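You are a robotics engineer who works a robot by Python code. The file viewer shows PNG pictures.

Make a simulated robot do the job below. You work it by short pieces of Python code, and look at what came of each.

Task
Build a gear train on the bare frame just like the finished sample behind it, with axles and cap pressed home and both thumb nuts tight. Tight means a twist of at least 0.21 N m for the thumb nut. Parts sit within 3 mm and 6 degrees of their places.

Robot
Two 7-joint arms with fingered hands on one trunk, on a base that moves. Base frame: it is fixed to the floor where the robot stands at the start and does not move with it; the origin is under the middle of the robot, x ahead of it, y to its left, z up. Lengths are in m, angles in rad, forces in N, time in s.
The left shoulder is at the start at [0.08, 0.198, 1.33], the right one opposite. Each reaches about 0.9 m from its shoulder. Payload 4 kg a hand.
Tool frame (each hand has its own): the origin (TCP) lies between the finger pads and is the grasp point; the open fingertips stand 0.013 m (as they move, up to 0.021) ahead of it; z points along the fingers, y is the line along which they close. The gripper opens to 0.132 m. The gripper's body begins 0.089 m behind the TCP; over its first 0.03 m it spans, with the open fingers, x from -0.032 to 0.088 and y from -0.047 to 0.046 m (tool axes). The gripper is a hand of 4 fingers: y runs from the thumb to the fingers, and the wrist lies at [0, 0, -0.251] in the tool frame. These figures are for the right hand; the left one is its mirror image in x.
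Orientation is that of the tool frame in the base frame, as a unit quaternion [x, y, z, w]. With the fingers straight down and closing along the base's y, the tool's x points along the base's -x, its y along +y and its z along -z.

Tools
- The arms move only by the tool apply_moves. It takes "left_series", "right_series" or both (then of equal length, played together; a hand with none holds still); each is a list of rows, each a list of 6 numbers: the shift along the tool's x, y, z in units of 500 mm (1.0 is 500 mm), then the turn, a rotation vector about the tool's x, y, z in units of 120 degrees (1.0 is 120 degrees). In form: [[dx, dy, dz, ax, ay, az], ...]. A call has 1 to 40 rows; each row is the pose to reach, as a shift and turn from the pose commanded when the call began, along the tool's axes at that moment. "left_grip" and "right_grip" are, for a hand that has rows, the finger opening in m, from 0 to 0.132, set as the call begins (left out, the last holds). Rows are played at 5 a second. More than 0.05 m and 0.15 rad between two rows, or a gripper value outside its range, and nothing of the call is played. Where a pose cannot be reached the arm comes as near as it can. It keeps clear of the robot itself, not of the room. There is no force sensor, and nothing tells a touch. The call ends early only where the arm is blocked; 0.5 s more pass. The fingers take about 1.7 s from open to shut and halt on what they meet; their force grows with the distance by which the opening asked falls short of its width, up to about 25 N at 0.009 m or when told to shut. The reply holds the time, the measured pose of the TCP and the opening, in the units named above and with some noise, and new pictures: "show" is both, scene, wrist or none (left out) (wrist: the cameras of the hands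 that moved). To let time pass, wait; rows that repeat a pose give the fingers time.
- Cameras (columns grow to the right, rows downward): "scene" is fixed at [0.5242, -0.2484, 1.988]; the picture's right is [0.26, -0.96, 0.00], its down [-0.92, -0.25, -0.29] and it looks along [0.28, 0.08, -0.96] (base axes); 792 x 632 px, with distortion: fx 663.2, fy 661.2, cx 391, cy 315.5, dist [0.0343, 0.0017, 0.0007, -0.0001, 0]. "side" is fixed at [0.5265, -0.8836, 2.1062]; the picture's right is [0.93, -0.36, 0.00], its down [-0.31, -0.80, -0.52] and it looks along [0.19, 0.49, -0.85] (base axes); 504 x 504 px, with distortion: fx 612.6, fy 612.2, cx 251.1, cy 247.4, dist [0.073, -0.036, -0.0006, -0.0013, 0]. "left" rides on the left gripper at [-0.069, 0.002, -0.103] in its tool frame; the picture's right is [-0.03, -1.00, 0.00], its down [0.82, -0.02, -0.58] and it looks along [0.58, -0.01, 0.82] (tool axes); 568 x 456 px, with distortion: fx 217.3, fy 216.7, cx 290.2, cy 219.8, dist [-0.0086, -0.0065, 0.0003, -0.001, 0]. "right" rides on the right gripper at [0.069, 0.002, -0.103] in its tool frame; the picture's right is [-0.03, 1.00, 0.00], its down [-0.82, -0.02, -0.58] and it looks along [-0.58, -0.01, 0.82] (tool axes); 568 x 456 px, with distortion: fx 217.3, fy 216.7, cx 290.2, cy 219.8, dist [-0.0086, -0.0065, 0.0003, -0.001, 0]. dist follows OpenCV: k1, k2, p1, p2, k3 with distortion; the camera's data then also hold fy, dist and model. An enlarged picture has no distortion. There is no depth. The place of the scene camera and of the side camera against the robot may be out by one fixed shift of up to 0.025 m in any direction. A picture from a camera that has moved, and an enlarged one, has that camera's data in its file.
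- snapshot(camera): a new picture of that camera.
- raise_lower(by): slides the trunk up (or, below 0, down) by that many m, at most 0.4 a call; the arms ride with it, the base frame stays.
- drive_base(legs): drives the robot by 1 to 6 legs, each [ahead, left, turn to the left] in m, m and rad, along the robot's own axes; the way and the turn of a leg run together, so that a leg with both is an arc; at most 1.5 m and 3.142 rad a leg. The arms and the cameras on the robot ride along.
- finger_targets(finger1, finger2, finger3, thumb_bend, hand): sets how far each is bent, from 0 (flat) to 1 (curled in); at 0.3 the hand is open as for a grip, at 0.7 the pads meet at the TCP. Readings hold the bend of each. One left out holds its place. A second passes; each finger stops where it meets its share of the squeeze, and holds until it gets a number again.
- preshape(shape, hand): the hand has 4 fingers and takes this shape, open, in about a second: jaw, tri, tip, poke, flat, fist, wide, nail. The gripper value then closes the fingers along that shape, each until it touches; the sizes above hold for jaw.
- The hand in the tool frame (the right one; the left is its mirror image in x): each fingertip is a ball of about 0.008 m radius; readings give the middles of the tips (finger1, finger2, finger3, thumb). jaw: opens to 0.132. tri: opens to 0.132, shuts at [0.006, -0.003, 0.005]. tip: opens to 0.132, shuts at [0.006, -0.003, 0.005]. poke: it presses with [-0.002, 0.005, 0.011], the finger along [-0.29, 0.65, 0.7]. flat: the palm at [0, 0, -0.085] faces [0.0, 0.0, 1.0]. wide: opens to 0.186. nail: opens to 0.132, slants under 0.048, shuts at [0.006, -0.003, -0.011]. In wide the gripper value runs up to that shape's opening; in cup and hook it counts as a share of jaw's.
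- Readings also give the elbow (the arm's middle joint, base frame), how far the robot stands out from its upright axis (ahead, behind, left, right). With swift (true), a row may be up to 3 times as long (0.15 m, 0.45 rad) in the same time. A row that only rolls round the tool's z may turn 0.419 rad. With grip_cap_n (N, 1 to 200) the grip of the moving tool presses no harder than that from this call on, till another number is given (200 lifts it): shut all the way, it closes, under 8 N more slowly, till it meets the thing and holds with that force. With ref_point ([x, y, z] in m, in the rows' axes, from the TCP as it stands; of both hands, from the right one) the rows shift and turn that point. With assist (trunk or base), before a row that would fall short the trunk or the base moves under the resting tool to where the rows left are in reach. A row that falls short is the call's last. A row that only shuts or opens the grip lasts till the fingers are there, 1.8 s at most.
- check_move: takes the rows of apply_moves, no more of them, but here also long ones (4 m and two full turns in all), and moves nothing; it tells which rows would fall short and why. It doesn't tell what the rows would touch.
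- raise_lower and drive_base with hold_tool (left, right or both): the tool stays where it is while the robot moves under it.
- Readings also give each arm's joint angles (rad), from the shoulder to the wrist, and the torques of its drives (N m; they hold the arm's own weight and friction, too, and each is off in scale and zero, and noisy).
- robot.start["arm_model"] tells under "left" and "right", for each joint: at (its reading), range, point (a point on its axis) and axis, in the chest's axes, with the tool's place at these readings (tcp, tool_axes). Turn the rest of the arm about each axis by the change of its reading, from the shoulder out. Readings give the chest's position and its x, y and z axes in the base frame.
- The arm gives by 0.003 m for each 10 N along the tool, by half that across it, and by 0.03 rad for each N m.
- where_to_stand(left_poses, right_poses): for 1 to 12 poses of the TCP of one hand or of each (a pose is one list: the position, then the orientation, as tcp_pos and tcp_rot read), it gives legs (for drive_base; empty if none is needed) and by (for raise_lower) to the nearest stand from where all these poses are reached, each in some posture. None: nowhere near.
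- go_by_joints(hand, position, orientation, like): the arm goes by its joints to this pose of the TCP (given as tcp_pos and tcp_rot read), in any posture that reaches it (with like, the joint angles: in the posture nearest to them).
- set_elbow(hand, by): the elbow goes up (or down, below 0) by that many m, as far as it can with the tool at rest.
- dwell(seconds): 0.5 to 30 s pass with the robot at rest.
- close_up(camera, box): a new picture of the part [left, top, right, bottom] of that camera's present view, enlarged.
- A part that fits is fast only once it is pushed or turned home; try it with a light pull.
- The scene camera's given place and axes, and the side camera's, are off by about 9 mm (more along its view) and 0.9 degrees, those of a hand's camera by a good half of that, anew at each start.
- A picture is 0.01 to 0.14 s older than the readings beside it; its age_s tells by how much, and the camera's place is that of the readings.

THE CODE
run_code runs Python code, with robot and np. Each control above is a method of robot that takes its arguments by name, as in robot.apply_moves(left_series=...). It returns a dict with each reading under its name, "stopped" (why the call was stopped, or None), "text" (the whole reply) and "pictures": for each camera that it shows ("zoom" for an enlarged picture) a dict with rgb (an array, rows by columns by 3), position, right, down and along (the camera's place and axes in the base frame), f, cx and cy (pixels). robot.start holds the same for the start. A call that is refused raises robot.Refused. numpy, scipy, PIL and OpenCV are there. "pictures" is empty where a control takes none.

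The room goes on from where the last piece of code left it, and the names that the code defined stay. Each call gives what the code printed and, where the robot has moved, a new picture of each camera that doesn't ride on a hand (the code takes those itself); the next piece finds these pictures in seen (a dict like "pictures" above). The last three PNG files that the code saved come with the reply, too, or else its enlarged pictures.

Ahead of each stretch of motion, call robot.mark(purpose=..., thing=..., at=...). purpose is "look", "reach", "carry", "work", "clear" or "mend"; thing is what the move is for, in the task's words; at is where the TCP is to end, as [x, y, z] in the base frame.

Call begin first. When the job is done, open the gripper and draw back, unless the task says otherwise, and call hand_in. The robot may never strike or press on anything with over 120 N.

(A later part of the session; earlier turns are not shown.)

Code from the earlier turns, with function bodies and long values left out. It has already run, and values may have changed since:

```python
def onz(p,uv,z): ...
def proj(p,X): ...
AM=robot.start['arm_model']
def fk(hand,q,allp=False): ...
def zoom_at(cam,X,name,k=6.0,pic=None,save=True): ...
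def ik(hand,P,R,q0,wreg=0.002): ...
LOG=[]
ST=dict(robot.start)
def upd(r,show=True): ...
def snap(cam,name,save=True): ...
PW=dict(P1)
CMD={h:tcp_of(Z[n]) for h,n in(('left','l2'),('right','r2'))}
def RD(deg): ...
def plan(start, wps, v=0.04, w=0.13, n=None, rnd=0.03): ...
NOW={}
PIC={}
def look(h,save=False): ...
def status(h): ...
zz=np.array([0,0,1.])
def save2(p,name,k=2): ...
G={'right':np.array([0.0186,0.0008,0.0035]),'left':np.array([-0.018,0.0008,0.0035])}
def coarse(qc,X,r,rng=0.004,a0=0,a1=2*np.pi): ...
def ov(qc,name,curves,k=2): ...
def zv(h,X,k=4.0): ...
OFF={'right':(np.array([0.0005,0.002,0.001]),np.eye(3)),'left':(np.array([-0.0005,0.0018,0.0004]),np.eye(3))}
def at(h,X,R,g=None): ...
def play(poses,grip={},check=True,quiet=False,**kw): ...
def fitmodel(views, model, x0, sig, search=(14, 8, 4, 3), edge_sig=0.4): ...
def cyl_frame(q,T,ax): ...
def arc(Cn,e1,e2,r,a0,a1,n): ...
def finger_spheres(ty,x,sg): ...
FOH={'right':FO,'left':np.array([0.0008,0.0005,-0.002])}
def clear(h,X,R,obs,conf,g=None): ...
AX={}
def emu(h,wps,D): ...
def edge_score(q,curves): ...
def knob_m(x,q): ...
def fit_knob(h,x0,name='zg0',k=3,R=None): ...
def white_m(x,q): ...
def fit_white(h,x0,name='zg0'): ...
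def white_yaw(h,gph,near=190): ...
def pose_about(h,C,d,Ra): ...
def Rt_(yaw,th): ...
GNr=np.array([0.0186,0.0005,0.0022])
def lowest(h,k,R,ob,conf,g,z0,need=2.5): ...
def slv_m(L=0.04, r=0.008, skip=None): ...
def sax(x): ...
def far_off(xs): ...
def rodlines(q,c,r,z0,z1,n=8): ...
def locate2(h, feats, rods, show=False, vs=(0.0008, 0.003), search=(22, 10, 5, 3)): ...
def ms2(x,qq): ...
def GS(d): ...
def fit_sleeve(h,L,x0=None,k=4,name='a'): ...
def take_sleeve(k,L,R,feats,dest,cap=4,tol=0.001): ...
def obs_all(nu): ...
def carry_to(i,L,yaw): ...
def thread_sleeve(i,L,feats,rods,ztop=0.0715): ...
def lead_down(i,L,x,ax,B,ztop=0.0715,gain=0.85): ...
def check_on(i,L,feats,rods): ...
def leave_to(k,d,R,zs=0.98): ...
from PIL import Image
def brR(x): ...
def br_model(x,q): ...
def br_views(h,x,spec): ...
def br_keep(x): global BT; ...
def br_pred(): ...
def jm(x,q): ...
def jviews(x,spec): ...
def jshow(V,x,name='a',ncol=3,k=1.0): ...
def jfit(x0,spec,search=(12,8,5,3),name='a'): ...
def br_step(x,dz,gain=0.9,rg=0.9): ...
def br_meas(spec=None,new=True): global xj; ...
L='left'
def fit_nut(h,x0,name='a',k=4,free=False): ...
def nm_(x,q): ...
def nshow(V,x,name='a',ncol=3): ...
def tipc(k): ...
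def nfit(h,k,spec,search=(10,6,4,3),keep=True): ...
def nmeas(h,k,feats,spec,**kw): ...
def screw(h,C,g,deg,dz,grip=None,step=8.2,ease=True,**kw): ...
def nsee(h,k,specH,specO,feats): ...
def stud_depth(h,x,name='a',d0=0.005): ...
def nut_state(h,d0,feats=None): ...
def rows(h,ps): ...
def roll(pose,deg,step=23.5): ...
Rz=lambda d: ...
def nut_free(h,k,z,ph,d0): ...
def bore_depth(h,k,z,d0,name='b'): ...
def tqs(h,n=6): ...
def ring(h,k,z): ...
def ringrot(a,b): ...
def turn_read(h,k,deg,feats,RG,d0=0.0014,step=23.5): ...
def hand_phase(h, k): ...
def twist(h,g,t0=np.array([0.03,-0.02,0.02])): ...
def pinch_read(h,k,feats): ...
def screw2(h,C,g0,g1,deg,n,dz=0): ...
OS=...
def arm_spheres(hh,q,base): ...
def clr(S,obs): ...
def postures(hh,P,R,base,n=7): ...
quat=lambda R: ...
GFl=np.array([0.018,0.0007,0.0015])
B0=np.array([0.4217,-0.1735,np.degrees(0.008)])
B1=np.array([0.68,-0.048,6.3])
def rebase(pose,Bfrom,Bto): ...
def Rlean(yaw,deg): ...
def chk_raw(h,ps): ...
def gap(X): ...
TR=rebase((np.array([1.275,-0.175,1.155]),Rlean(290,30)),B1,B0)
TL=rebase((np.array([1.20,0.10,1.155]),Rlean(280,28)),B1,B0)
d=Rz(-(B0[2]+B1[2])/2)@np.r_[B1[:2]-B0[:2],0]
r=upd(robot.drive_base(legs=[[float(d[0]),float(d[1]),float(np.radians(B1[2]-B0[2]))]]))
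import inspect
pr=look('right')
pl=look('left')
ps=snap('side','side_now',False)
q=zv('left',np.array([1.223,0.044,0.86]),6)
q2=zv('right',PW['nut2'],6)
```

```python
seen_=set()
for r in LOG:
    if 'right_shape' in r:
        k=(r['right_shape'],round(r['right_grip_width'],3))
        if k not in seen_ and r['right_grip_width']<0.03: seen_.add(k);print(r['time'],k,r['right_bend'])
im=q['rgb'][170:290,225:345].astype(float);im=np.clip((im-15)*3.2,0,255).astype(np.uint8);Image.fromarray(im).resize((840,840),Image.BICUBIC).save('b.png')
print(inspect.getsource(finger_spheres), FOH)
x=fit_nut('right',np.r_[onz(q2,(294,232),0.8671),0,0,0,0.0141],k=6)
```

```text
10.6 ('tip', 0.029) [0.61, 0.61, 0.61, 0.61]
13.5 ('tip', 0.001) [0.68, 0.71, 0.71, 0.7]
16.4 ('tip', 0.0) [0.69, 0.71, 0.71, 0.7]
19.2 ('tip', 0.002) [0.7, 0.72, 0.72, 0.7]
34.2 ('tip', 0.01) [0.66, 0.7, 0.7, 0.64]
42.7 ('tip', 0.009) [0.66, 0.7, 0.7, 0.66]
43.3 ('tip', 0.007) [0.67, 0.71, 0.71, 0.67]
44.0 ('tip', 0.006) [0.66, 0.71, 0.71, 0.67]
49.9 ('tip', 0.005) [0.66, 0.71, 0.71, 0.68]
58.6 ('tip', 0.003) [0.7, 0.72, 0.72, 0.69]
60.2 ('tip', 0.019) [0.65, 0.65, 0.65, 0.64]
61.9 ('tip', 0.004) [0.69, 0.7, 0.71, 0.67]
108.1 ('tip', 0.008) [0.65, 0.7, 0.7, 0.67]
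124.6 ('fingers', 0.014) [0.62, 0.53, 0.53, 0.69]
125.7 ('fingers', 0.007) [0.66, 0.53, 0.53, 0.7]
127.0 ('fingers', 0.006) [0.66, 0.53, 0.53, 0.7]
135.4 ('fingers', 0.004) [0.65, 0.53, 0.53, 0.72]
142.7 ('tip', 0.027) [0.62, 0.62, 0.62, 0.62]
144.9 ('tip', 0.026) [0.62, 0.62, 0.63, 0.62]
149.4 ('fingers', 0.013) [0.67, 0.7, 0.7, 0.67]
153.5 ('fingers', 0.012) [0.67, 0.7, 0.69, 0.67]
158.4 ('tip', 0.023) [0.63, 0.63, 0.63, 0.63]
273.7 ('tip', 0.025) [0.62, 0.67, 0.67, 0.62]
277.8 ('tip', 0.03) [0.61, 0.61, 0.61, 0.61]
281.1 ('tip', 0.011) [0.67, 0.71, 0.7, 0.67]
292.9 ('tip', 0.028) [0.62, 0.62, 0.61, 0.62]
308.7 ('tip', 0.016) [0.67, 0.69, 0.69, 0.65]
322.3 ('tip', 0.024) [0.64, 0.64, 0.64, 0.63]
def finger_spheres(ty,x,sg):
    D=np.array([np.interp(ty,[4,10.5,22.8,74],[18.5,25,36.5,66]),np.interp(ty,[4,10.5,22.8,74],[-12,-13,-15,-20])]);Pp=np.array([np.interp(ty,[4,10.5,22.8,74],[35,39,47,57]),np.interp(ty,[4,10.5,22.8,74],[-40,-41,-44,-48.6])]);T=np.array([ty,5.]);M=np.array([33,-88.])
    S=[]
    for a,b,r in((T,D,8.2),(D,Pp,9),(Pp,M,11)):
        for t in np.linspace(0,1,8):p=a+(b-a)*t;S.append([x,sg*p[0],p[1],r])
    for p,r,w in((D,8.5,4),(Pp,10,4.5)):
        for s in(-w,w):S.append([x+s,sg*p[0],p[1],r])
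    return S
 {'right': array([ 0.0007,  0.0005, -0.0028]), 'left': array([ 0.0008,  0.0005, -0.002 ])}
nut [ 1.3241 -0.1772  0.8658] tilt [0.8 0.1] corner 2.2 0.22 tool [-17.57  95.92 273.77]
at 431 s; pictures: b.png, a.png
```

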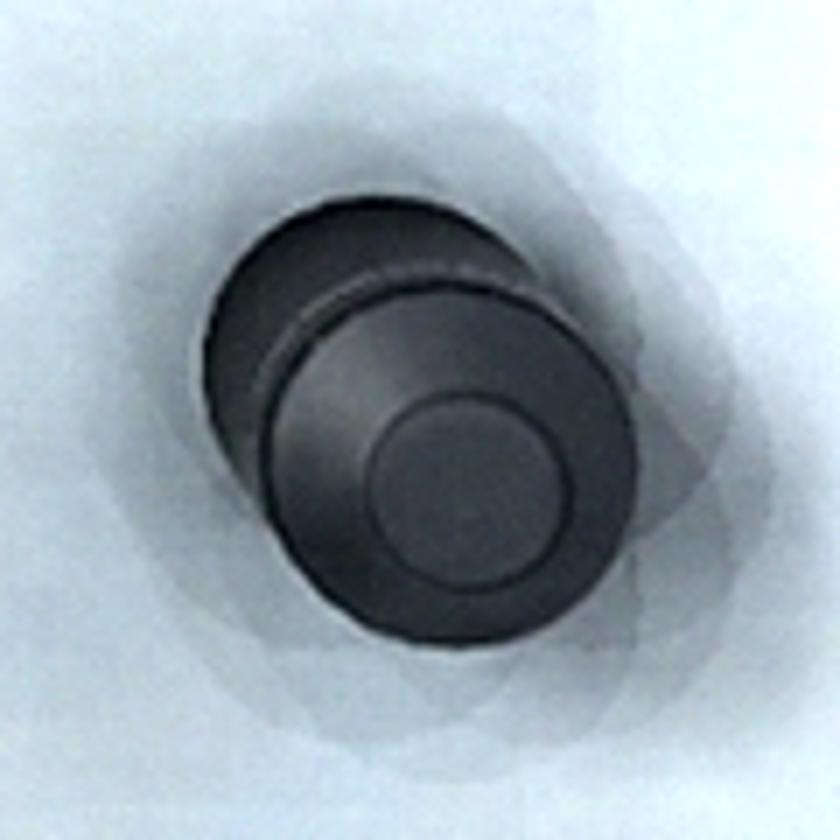

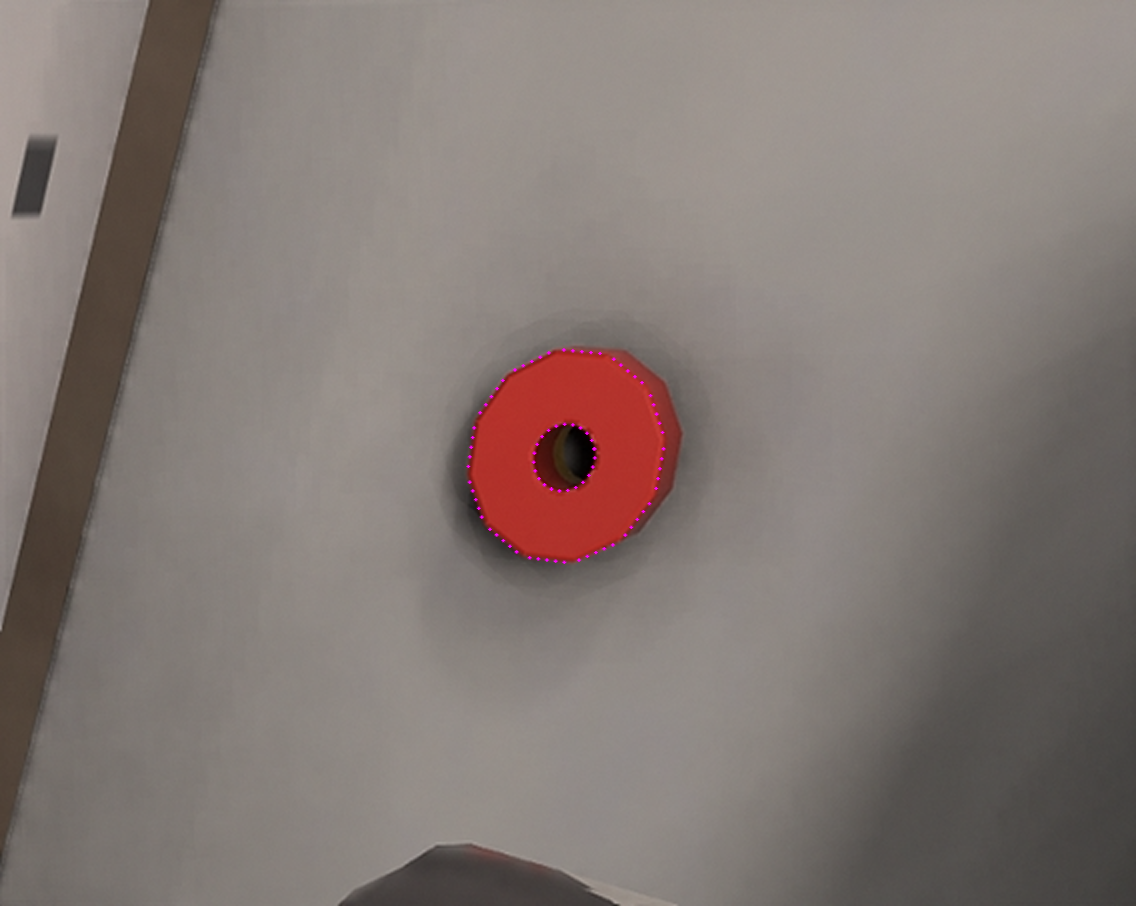

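```python
print([(r['time'],round(r['chest position'][2],3)) for r in LOG if 'chest position' in r][::6])
print([(r['time'],round(r['chest position'][2],3),r['right_elbow'][2],r['left_elbow'][2]) for r in LOG if 'chest position' in r][-8:])
XN=x.copy()
def cap_m(x,q):
    # x: top centre xyz, H total, h of cone, r
    T=x[:3];e1,e2,dist=cyl_frame(q,T,zz)
    return [arc(T,e1,e2,x[6],0,2*np.pi,30),arc(T-x[4]*zz,e1,e2,x[5],0,2*np.pi,50),arc(T-x[3]*zz,e1,e2,x[5],-1.3,1.3,30)]
q=zv('left',np.array([1.223,0.044,0.86]),6);Image.fromarray(q['rgb']).save('c.png')
T=onz(q,(225+468/7,170+492/7),0.8515+0.017)
xc,e=fitmodel([q],cap_m,np.r_[T,0.017,0.003,0.0075,0.004],np.array([0.002,0.002,0.0001,0.003,0.002,0.001,0.001]),search=(4,3,2));print(xc,e);ov(q,'a',cap_m(xc,q),k=3)
```

```text
[(1.6, 1.417), (16.4, 1.425), (28.8, 1.396), (40.6, 1.404), (48.4, 1.412), (61.9, 1.411), (71.2, 1.411), (83.9, 1.419), (100.1, 1.419), (109.2, 1.423), (124.6, 1.423), (135.4, 1.422), (143.6, 1.423), (148.5, 1.422), (161.0, 1.425), (175.0, 1.427), (186.8, 1.427), (191.6, 1.427), (204.9, 1.43), (214.7, 1.433), (226.6, 1.432), (239.8, 1.432), (251.5, 1.432), (261.4, 1.432), (273.7, 1.432), (286.3, 1.433), (296.5, 1.434), (307.5, 1.429), (316.9, 1.43), (327.7, 1.429), (337.3, 1.429), (346.5, 1.433), (357.3, 1.433), (373.9, 1.432), (390.4, 1.434), (401.4, 1.433), (410.5, 1.434), (419.3, 1.433), (431.1, 1.399)]
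[(418.7, 1.433, 1.1779, 1.1208), (419.3, 1.433, 1.1779, 1.1257), (420.0, 1.433, 1.1779, 1.1287), (420.7, 1.433, 1.1779, 1.1284), (422.2, 1.433, 1.1755, 1.13), (426.7, 1.43, 1.3166, 1.3141), (428.4, 1.398, 1.2167, 1.2121), (431.1, 1.399, 1.2131, 1.2127)]
[1.2229 0.0433 0.8685 0.0147 0.0031 0.0074 0.0037] 0.22444609019862957
at 431 s; pictures: c.png, a.png
```

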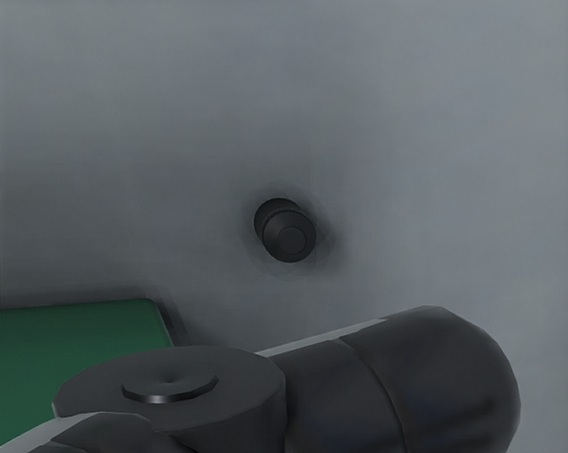

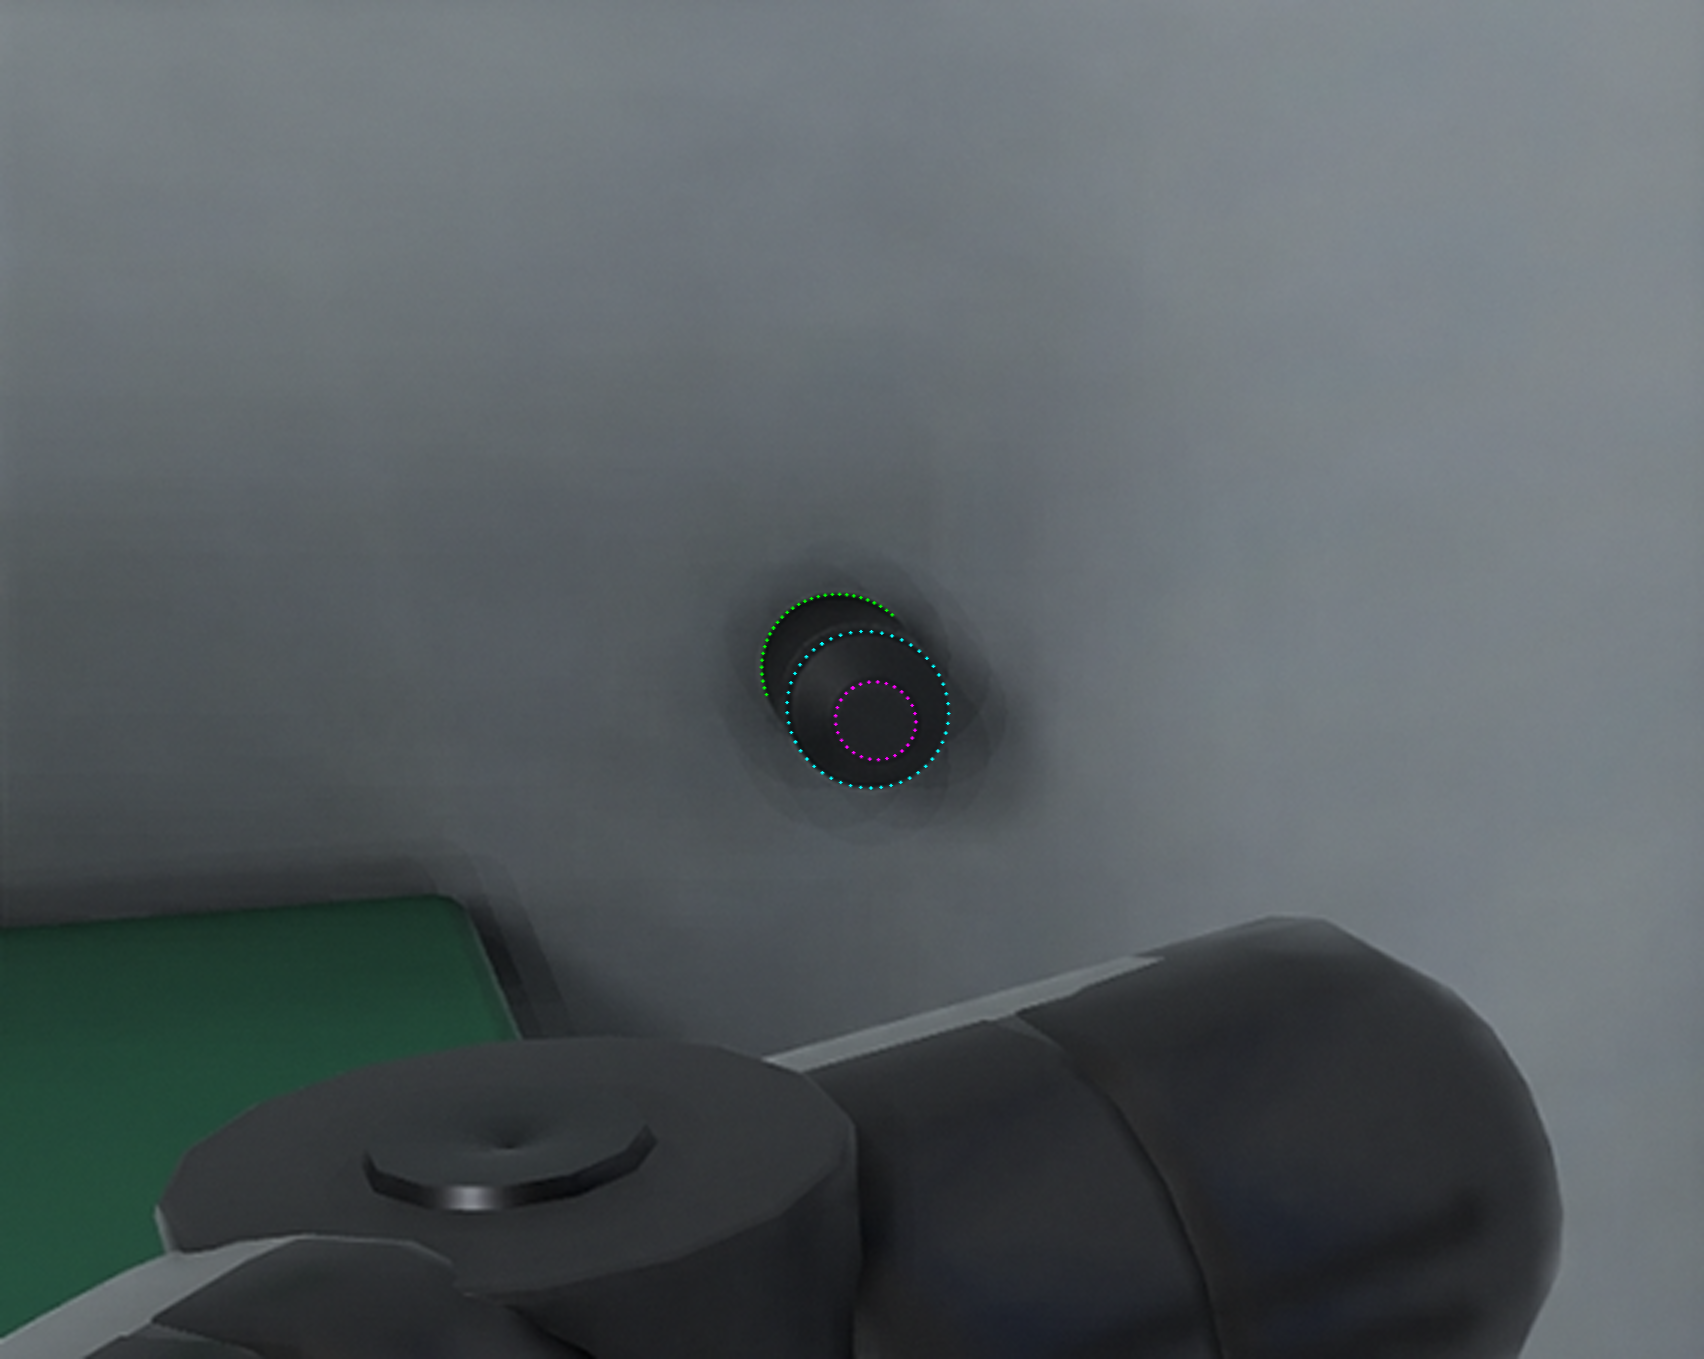

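```python
XC=xc.copy()
def chestT(dz=0):
    return np.array(ST['chest position'])+[0,0,dz],np.array(ST['chest axes']).T
def armS(hh,q,dz=0):
    C,Rb=chestT(dz);P,R,pts,axs=fk(hh,q,True);pts=pts@Rb.T+C
    S=[np.r_[pts[3],0.06],np.r_[pts[5],0.052]]+[np.r_[pts[3]+(pts[5]-pts[3])*t,0.045] for t in np.linspace(0.1,0.9,14)]
    return np.array(S),pts
def simpath(hh,ps,dz=0,q=None,every=3):
    C,Rb=chestT(dz);q=np.array(ST[hh+'_joint angles']) if q is None else q
    for i,(P,R) in enumerate(ps):
        q,e=ik(hh,Rb.T@(P-C),Rb.T@R,q)
        if i%every==0 or i==len(ps)-1:
            S,pts=armS(hh,q,dz);print(i,P.round(3),q.round(2),'e%.4f'%e,'elbow',pts[3].round(3),'wr',pts[5].round(3),clr(S,OS),clear(hh,P,R,OS,[(28,28)],np.zeros(3)))
    return q
G['right']=GNr.copy();AX['right']=np.array([0,0,-1.]);G['left']=GFl.copy();AX['left']=np.array([0,0,-1.])
Rp=RD(287.2);Pp=at('right',XN[:3]+[0,0,0.0],Rp)
wR=[(np.array([1.30,-0.17,1.09]),Rlean(289,22)),(np.array([1.305,-0.168,1.03]),Rlean(288,8)),(np.array([1.31,-0.165,0.98]),Rp),(Pp[0]+[0,0,0.06],Rp),Pp]
ps=plan(CMD['right'],wR,v=0.03)
for dz in(0,0.033):print(dz);qf=simpath('right',ps,dz)
print(AM['right']['range'])
print(robot.check_move(right_series=[[float(t) for t in r] for r in rows('right',ps)])['text'][:600])
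```

```text
0
0 [ 1.277 -0.176  1.143] [-0.02 -0.36  1.57  0.98  2.43  2.09 -0.93] e0.0000 elbow [ 0.89  -0.223  1.216] wr [ 1.157 -0.19   1.363] (171.2, 'snR') (np.float64(62.9), 'sbridge')
3 [ 1.302 -0.169  1.069] [-0.03 -0.08  1.36  0.71  2.43  2.08 -0.9 ] e0.0000 elbow [ 0.937 -0.216  1.219] wr [ 1.228 -0.177  1.309] (122.9, 'snR') (np.float64(50.1), 'sgears')
6 [ 1.31  -0.165  0.984] [-0.03  0.31  0.98  0.42  2.43  2.09 -0.88] e0.0000 elbow [ 1.001 -0.207  1.228] wr [ 1.306 -0.166  1.235] (49.4, 'peg') (np.float64(36.9), 'peg')
9 [ 1.319 -0.159  0.899] [-0.04  0.47  0.65  0.39  2.57  1.82 -0.73] e0.0000 elbow [ 1.02  -0.202  1.208] wr [ 1.319 -0.159  1.151] (33.5, 'sbridge') (np.float64(26.3), 'peg')
11 [ 1.319 -0.159  0.868] [-0.04  0.53  0.52  0.37  2.62  1.7  -0.68] e0.0000 elbow [ 1.026 -0.201  1.202] wr [ 1.319 -0.159  1.119] (15.1, 'sbridge') (np.float64(26.3), 'peg')
0.033
0 [ 1.277 -0.176  1.143] [-0.02 -0.39  1.5   1.02  2.48  1.99 -0.88] e0.0000 elbow [ 0.881 -0.224  1.234] wr [ 1.157 -0.19   1.363] (179.3, 'snR') (np.float64(62.9), 'sbridge')
3 [ 1.302 -0.169  1.069] [-0.03 -0.1   1.29  0.73  2.48  1.99 -0.85] e0.0000 elbow [ 0.932 -0.216  1.237] wr [ 1.228 -0.177  1.309] (127.8, 'peg') (np.float64(50.1), 'sgears')
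6 [ 1.31  -0.165  0.984] [-0.03  0.32  0.91  0.41  2.49  1.98 -0.82] e0.0000 elbow [ 1.002 -0.207  1.251] wr [ 1.306 -0.166  1.235] (49.4, 'peg') (np.float64(36.9), 'peg')
9 [ 1.319 -0.159  0.899] [-0.04  0.53  0.53  0.34  2.63  1.68 -0.67] e0.0000 elbow [ 1.027 -0.201  1.237] wr [ 1.319 -0.159  1.151] (35.4, 'peg') (np.float64(26.3), 'peg')
11 [ 1.319 -0.159  0.868] [-0.04  0.64  0.36  0.31  2.69  1.55 -0.61] e0.0000 elbow [ 1.037 -0.2    1.235] wr [ 1.319 -0.159  1.119] (31.6, 'sbridge') (np.float64(26.3), 'peg')
[[-1.8675, 1.8675], [-1.15192, 2.16421], [-0.45379, 1.65806], [0.03491, 2.56563], [-2.86234, 2.86234], [-2.86234, 2.86234], [-3.00197, 3.00197]]
every row is in reach
right fingertips at the last pose, as now bent (base frame): [[1.299, -0.185, 0.867], [1.288, -0.151, 0.867], [1.341, -0.135, 0.867], [1.351, -0.169, 0.867]]
at 431 s; pictures: scene, side
```

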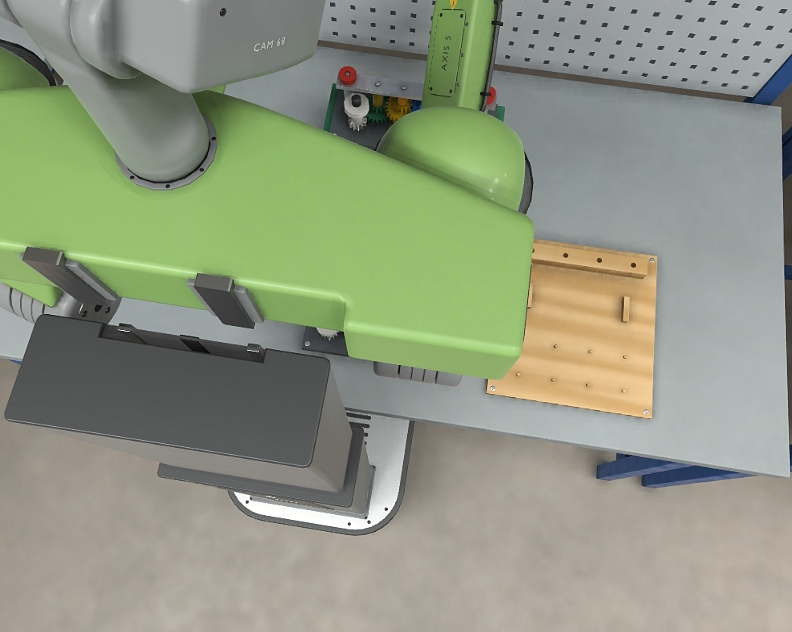

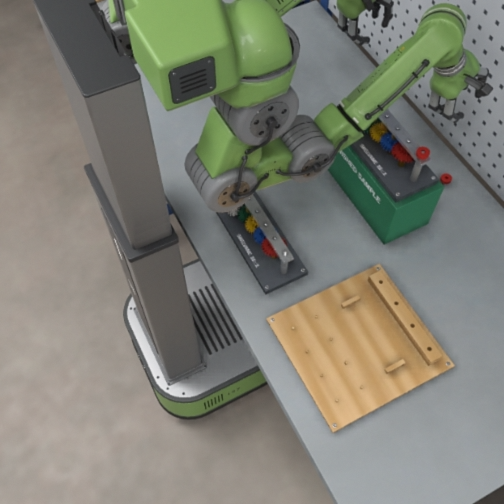

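```python
ZT=0.8515
XCt=np.r_[XC[:2],ZT+0.0147]
for yw in(215,230,245,260):
    Rc=RD(yw);Xp=np.r_[XC[:2],ZT+0.012]
    print(yw,[clear('left',Xp+[0,0,dz],Rc,OS,[(20,20)]) for dz in(0,0.05,0.1,0.15)],clear('left',Xp,Rc,OS,[(4,15)]),(at('left',Xp,Rc)[0]-Xp).round(3))
Rc=RD(240);Pc=at('left',np.r_[XC[:2],ZT+0.012],Rc)
wL=[(np.array([1.225,0.095,1.08]),Rlean(262,16)),(Pc[0]+[0,0.02,0.14],Rc),(Pc[0]+[0,0.005,0.06],Rc),Pc]
psL=plan(CMD['left'],wL,v=0.03)
for dz in(0.033,):qf=simpath('left',psL,dz,every=2)
print(chk_raw('left',psL))
```

```text
215 [(np.float64(16.7), 'box'), (np.float64(24.6), 'box'), (np.float64(36.6), 'box'), (np.float64(37.5), 'box')] (np.float64(16.7), 'box') [0.015 0.01  0.001]
230 [(np.float64(16.5), 'box'), (np.float64(23.3), 'box'), (np.float64(33.4), 'box'), (np.float64(34.3), 'box')] (np.float64(16.5), 'box') [0.012 0.013 0.001]
245 [(np.float64(15.5), 'box'), (np.float64(19.9), 'box'), (np.float64(27.1), 'box'), (np.float64(29.3), 'box')] (np.float64(15.5), 'box') [0.008 0.016 0.001]
260 [(np.float64(13.0), 'box'), (np.float64(14.6), 'box'), (np.float64(18.3), 'box'), (np.float64(24.4), 'box')] (np.float64(13.0), 'box') [0.004 0.018 0.001]
0 [1.204 0.099 1.144] [-0.3  -0.47  1.51  1.12  2.28  2.13 -0.45] e0.0000 elbow [0.824 0.14  1.228] wr [1.092 0.089 1.369] (224.9, 'snL') (np.float64(83.5), 'sbridge')
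2 [1.217 0.096 1.104] [-0.27 -0.33  1.44  0.94  2.32  2.13 -0.63] e0.0000 elbow [0.849 0.137 1.231] wr [1.132 0.089 1.34 ] (194.1, 'peg') (np.float64(78.8), 'sbridge')
4 [1.227 0.091 1.061] [-0.26 -0.16  1.34  0.74  2.36  2.13 -0.82] e0.0000 elbow [0.879 0.134 1.236] wr [1.174 0.088 1.307] (152.2, 'peg') (np.float64(70.7), 'box')
6 [1.231 0.083 1.023] [-0.26  0.03  1.21  0.55  2.4   2.13 -1.01] e0.0000 elbow [0.911 0.13  1.243] wr [1.213 0.083 1.274] (114.0, 'peg') (np.float64(53.9), 'box')
8 [1.233 0.073 0.977] [-0.27  0.15  1.04  0.47  2.46  2.04 -1.04] e0.0000 elbow [0.93  0.124 1.237] wr [1.233 0.073 1.228] (96.0, 'peg') (np.float64(46.1), 'box')
10 [1.233 0.064 0.923] [-0.29  0.21  0.87  0.47  2.54  1.87 -0.93] e0.0000 elbow [0.934 0.12  1.219] wr [1.233 0.064 1.174] (72.5, 'snL') (np.float64(28.5), 'box')
12 [1.233 0.059 0.875] [-0.3   0.29  0.69  0.44  2.62  1.7  -0.85] e0.0000 elbow [0.942 0.116 1.208] wr [1.233 0.059 1.126] (49.7, 'sbridge') (np.float64(20.7), 'box')
13 [1.233 0.059 0.865] [-0.3   0.31  0.66  0.42  2.64  1.67 -0.83] e0.0000 elbow [0.944 0.116 1.206] wr [1.233 0.058 1.116] (45.8, 'sbridge') (np.float64(15.9), 'box')
every row is in reach
at 431 s; pictures: scene, side
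```

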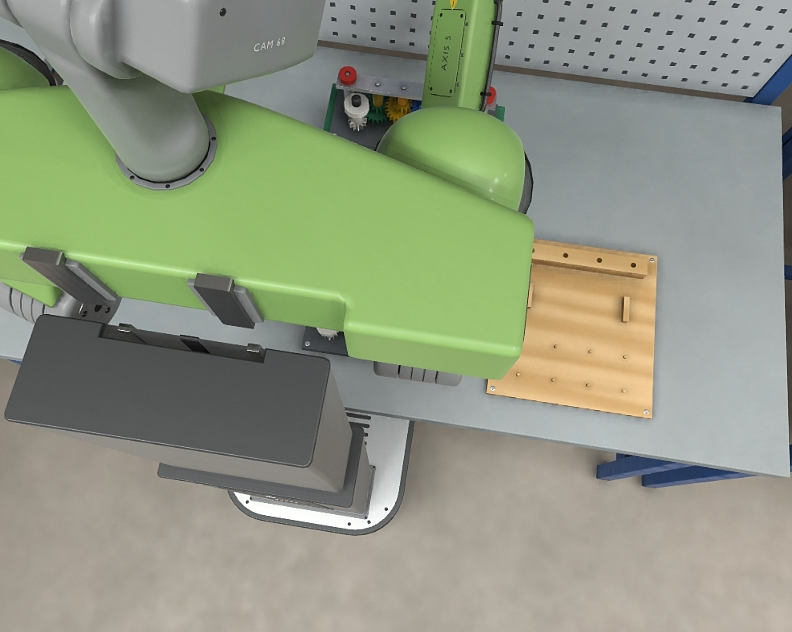

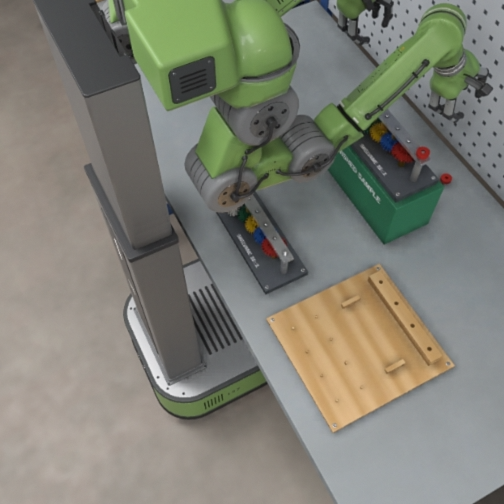

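```python
Rc=RD(238);Pc=at('left',np.r_[XC[:2],ZT+0.012],Rc)
wL=[(np.array([1.225,0.095,1.08]),Rlean(262,16)),(Pc[0]+[0,0.02,0.14],Rc),(Pc[0]+[0,0.008,0.075],Rc)]
wR=[(np.array([1.30,-0.17,1.09]),Rlean(289,22)),(np.array([1.305,-0.168,1.03]),Rlean(288,8)),(np.array([1.31,-0.165,0.98]),Rp),(Pp[0]+[-0.003,0,0.075],Rp)]
a=plan(CMD['right'],wR,v=0.035);b=plan(CMD['left'],wL,v=0.035);n=max(len(a),len(b));a=plan(CMD['right'],wR,v=0.035,n=n);b=plan(CMD['left'],wL,v=0.035,n=n);print(n)
robot.mark(purpose='reach',thing='second thumb nut and the cap',at=[float(t) for t in a[-1][0]])
r=play({'right':a,'left':b},{'left':0.026})
print(ST['chest position'],ST['right_elbow'],ST['left_elbow'],ST['trunk travel left (down, up)'])
for h in('right','left'):print(clr(armS(h,ST[h+'_joint angles'])[0],OS))
save2(PIC['right'],'a');save2(PIC['left'],'b')
```

```text
11
right r285 tcp [ 1.3161 -0.1608  0.9466] yaw 287.21 err mm [ 0.1 -1.6  3.6] mrad [ 0.9 -1.5  0.2] grip 0.0406 q [-0.035, 0.387, 0.843, 0.393, 2.491, 1.979, -0.812] tq [-0.8, 15.15, 12.58, 6.82, -0.14, 0.02, -0.05]
left l286 tcp [1.2284 0.0655 0.9415] yaw 238.11 err mm [-4.6 -0.7  1.5] mrad [ 5.9 -6.1  2. ] grip 0.0269 q [-0.29, 0.131, 1.059, 0.475, 2.454, 2.037, -1.052] tq [-0.34, 11.83, 11.99, 4.65, -0.08, 0.0, 0.02]
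[0.6817, -0.0504, 1.3975] [1.0077, -0.2024, 1.2203] [0.9226, 0.1206, 1.2017] [-0.807, 0.033]
(39.9, 'peg')
(79.2, 'snL')
at 434 s; pictures: scene, side, a.png, b.png
```

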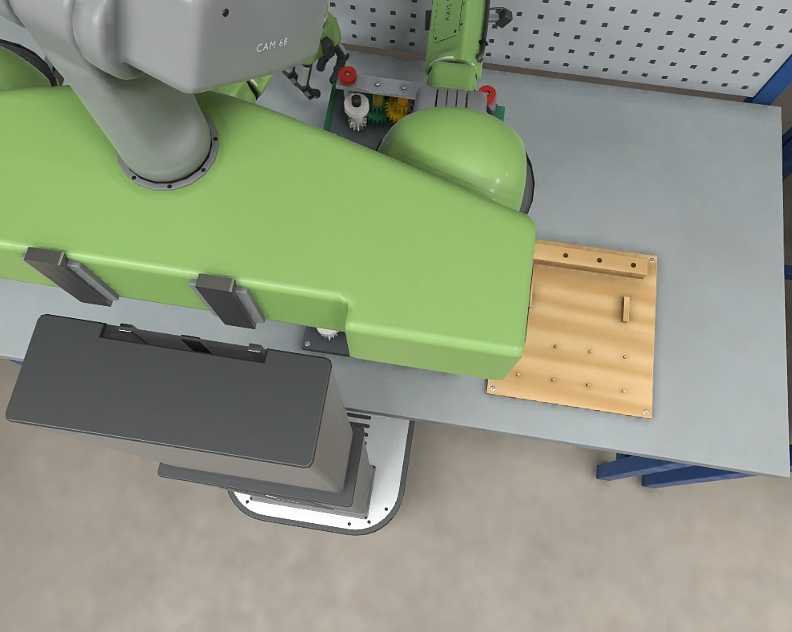

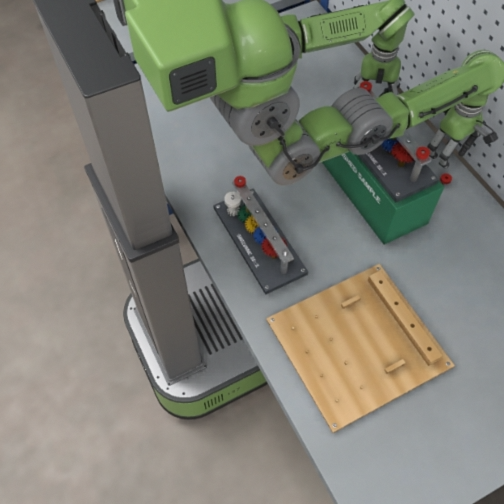

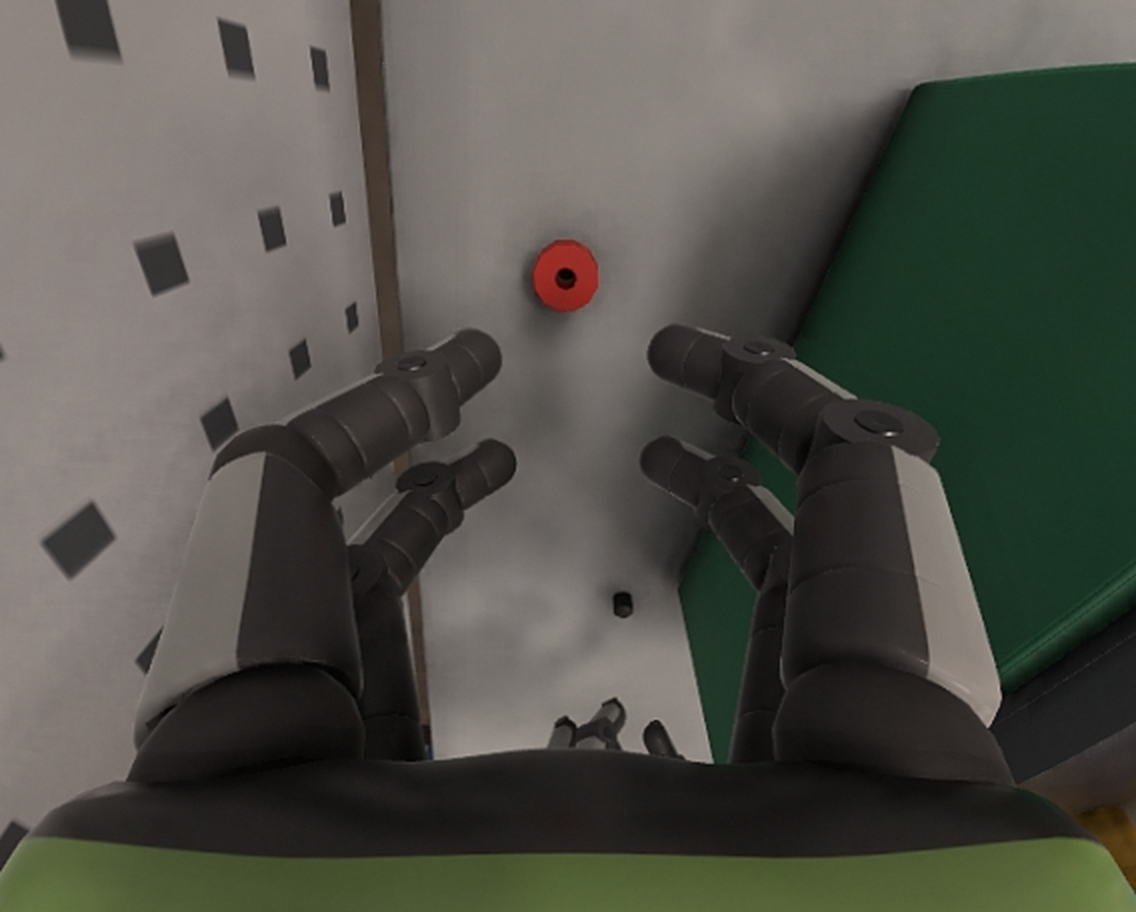

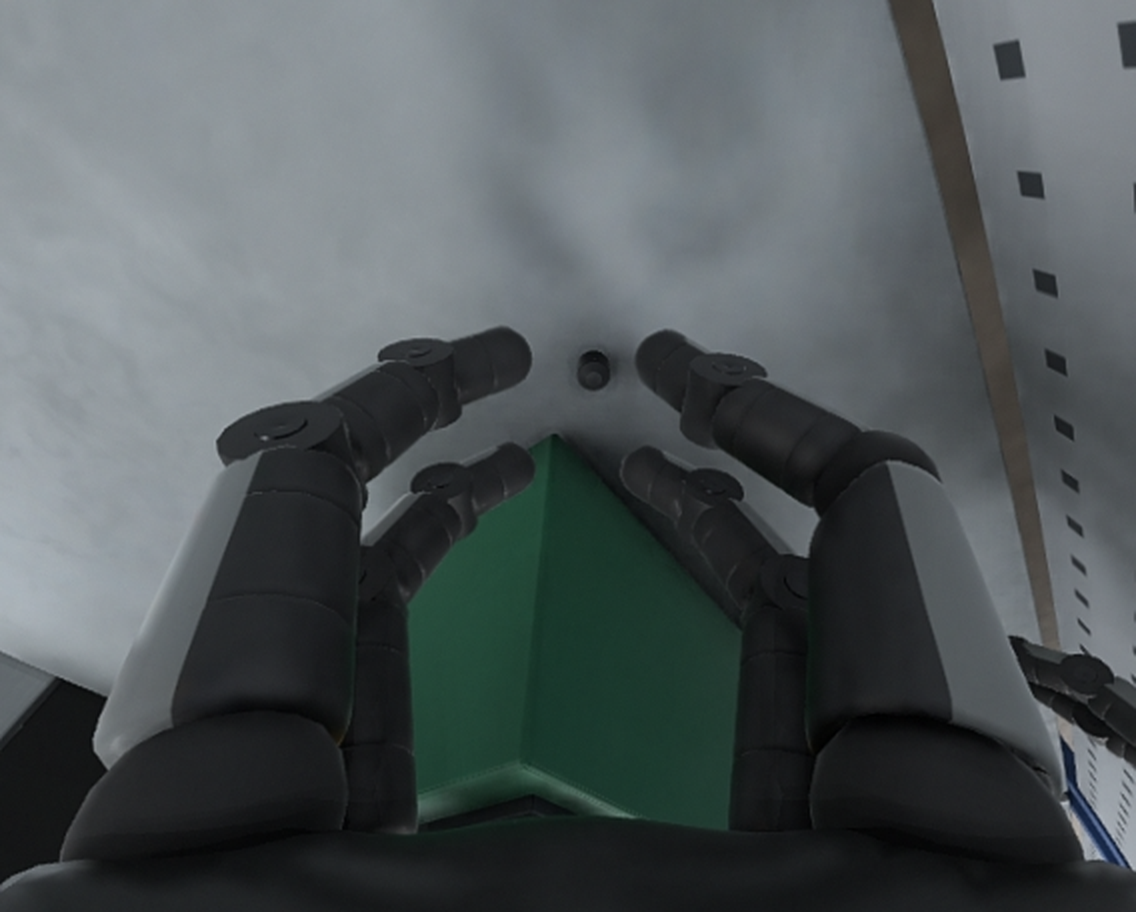

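```python
robot.mark(purpose='reach',thing='second thumb nut and the cap',at=[float(t) for t in NOW['right'][0]])
r=upd(robot.raise_lower(by=0.033,hold_tool='both'));print(r['text'][:300])
for h in('right','left'):look(h);status(h)
print(ST['chest position'],ST['right_elbow'],ST['left_elbow'],ST['trunk travel left (down, up)'])
XN=fit_nut('right',XN,k=6)
q=zv('left',XC[:3],6);x0=XC.copy();x0[:3]=coarse(q,np.r_[XC[:2],ZT+0.0147],0.0037,0.006)
XC,e=fitmodel([q],cap_m,x0,np.array([0.002,0.002,0.001,0.003,0.002,0.0003,0.001]),search=(8,4,3,2));print(XC,e);ov(q,'b',cap_m(XC,q),k=2)
qs=zoom_at('side',np.array([1.15,-0.19,1.15]),'c',k=3)
```

```text
time: 436.5
left_tcp_pos: [1.2317, 0.0654, 0.9402]
left_tcp_rot: [-0.487, 0.874, 0.0, 0.003]
left_grip_width: 0.0269
left_shape: jaw
left_bend: [0.62, 0.62, 0.62, 0.62]
left_fingertips: [[-0.0176, 0.0209, 0.0047], [0.0181, 0.0215, 0.0049], [0.0178, -0.0212, 0.0056], [-0.0189, -0.0203, 0.0053]]
left_
right r287 tcp [ 1.3169 -0.1611  0.9453] yaw 287.37 err mm [ 0.8 -1.8  2.3] mrad [ 1.3 -0.9  3. ] grip 0.0406 q [-0.037, 0.389, 0.857, 0.349, 2.512, 1.939, -0.789] tq [-0.55, 15.78, 12.36, 6.33, -0.04, -0.07, 0.02]
left l288 tcp [1.2305 0.0659 0.9396] yaw 238.22 err mm [-2.5 -0.3 -0.4] mrad [ 4.7 -5.5  3.8] grip 0.0269 q [-0.29, 0.136, 1.028, 0.496, 2.457, 2.03, -1.051] tq [-0.82, 11.35, 12.08, 5.19, 0.01, -0.06, 0.02]
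[0.6801, -0.0494, 1.4024] [1.01, -0.2056, 1.2271] [0.9269, 0.1182, 1.2038] [-0.812, 0.028]
nut [ 1.3265 -0.1781  0.8657] tilt [-0.5 -0.9] corner 2.6 0.25 tool [19.18 -4.03 79.58]
[1.2236 0.0433 0.8662 0.015  0.0033 0.0075 0.0037] 0.0658655482039805
at 437 s; pictures: scene, side, a.png, b.png, c.png
```

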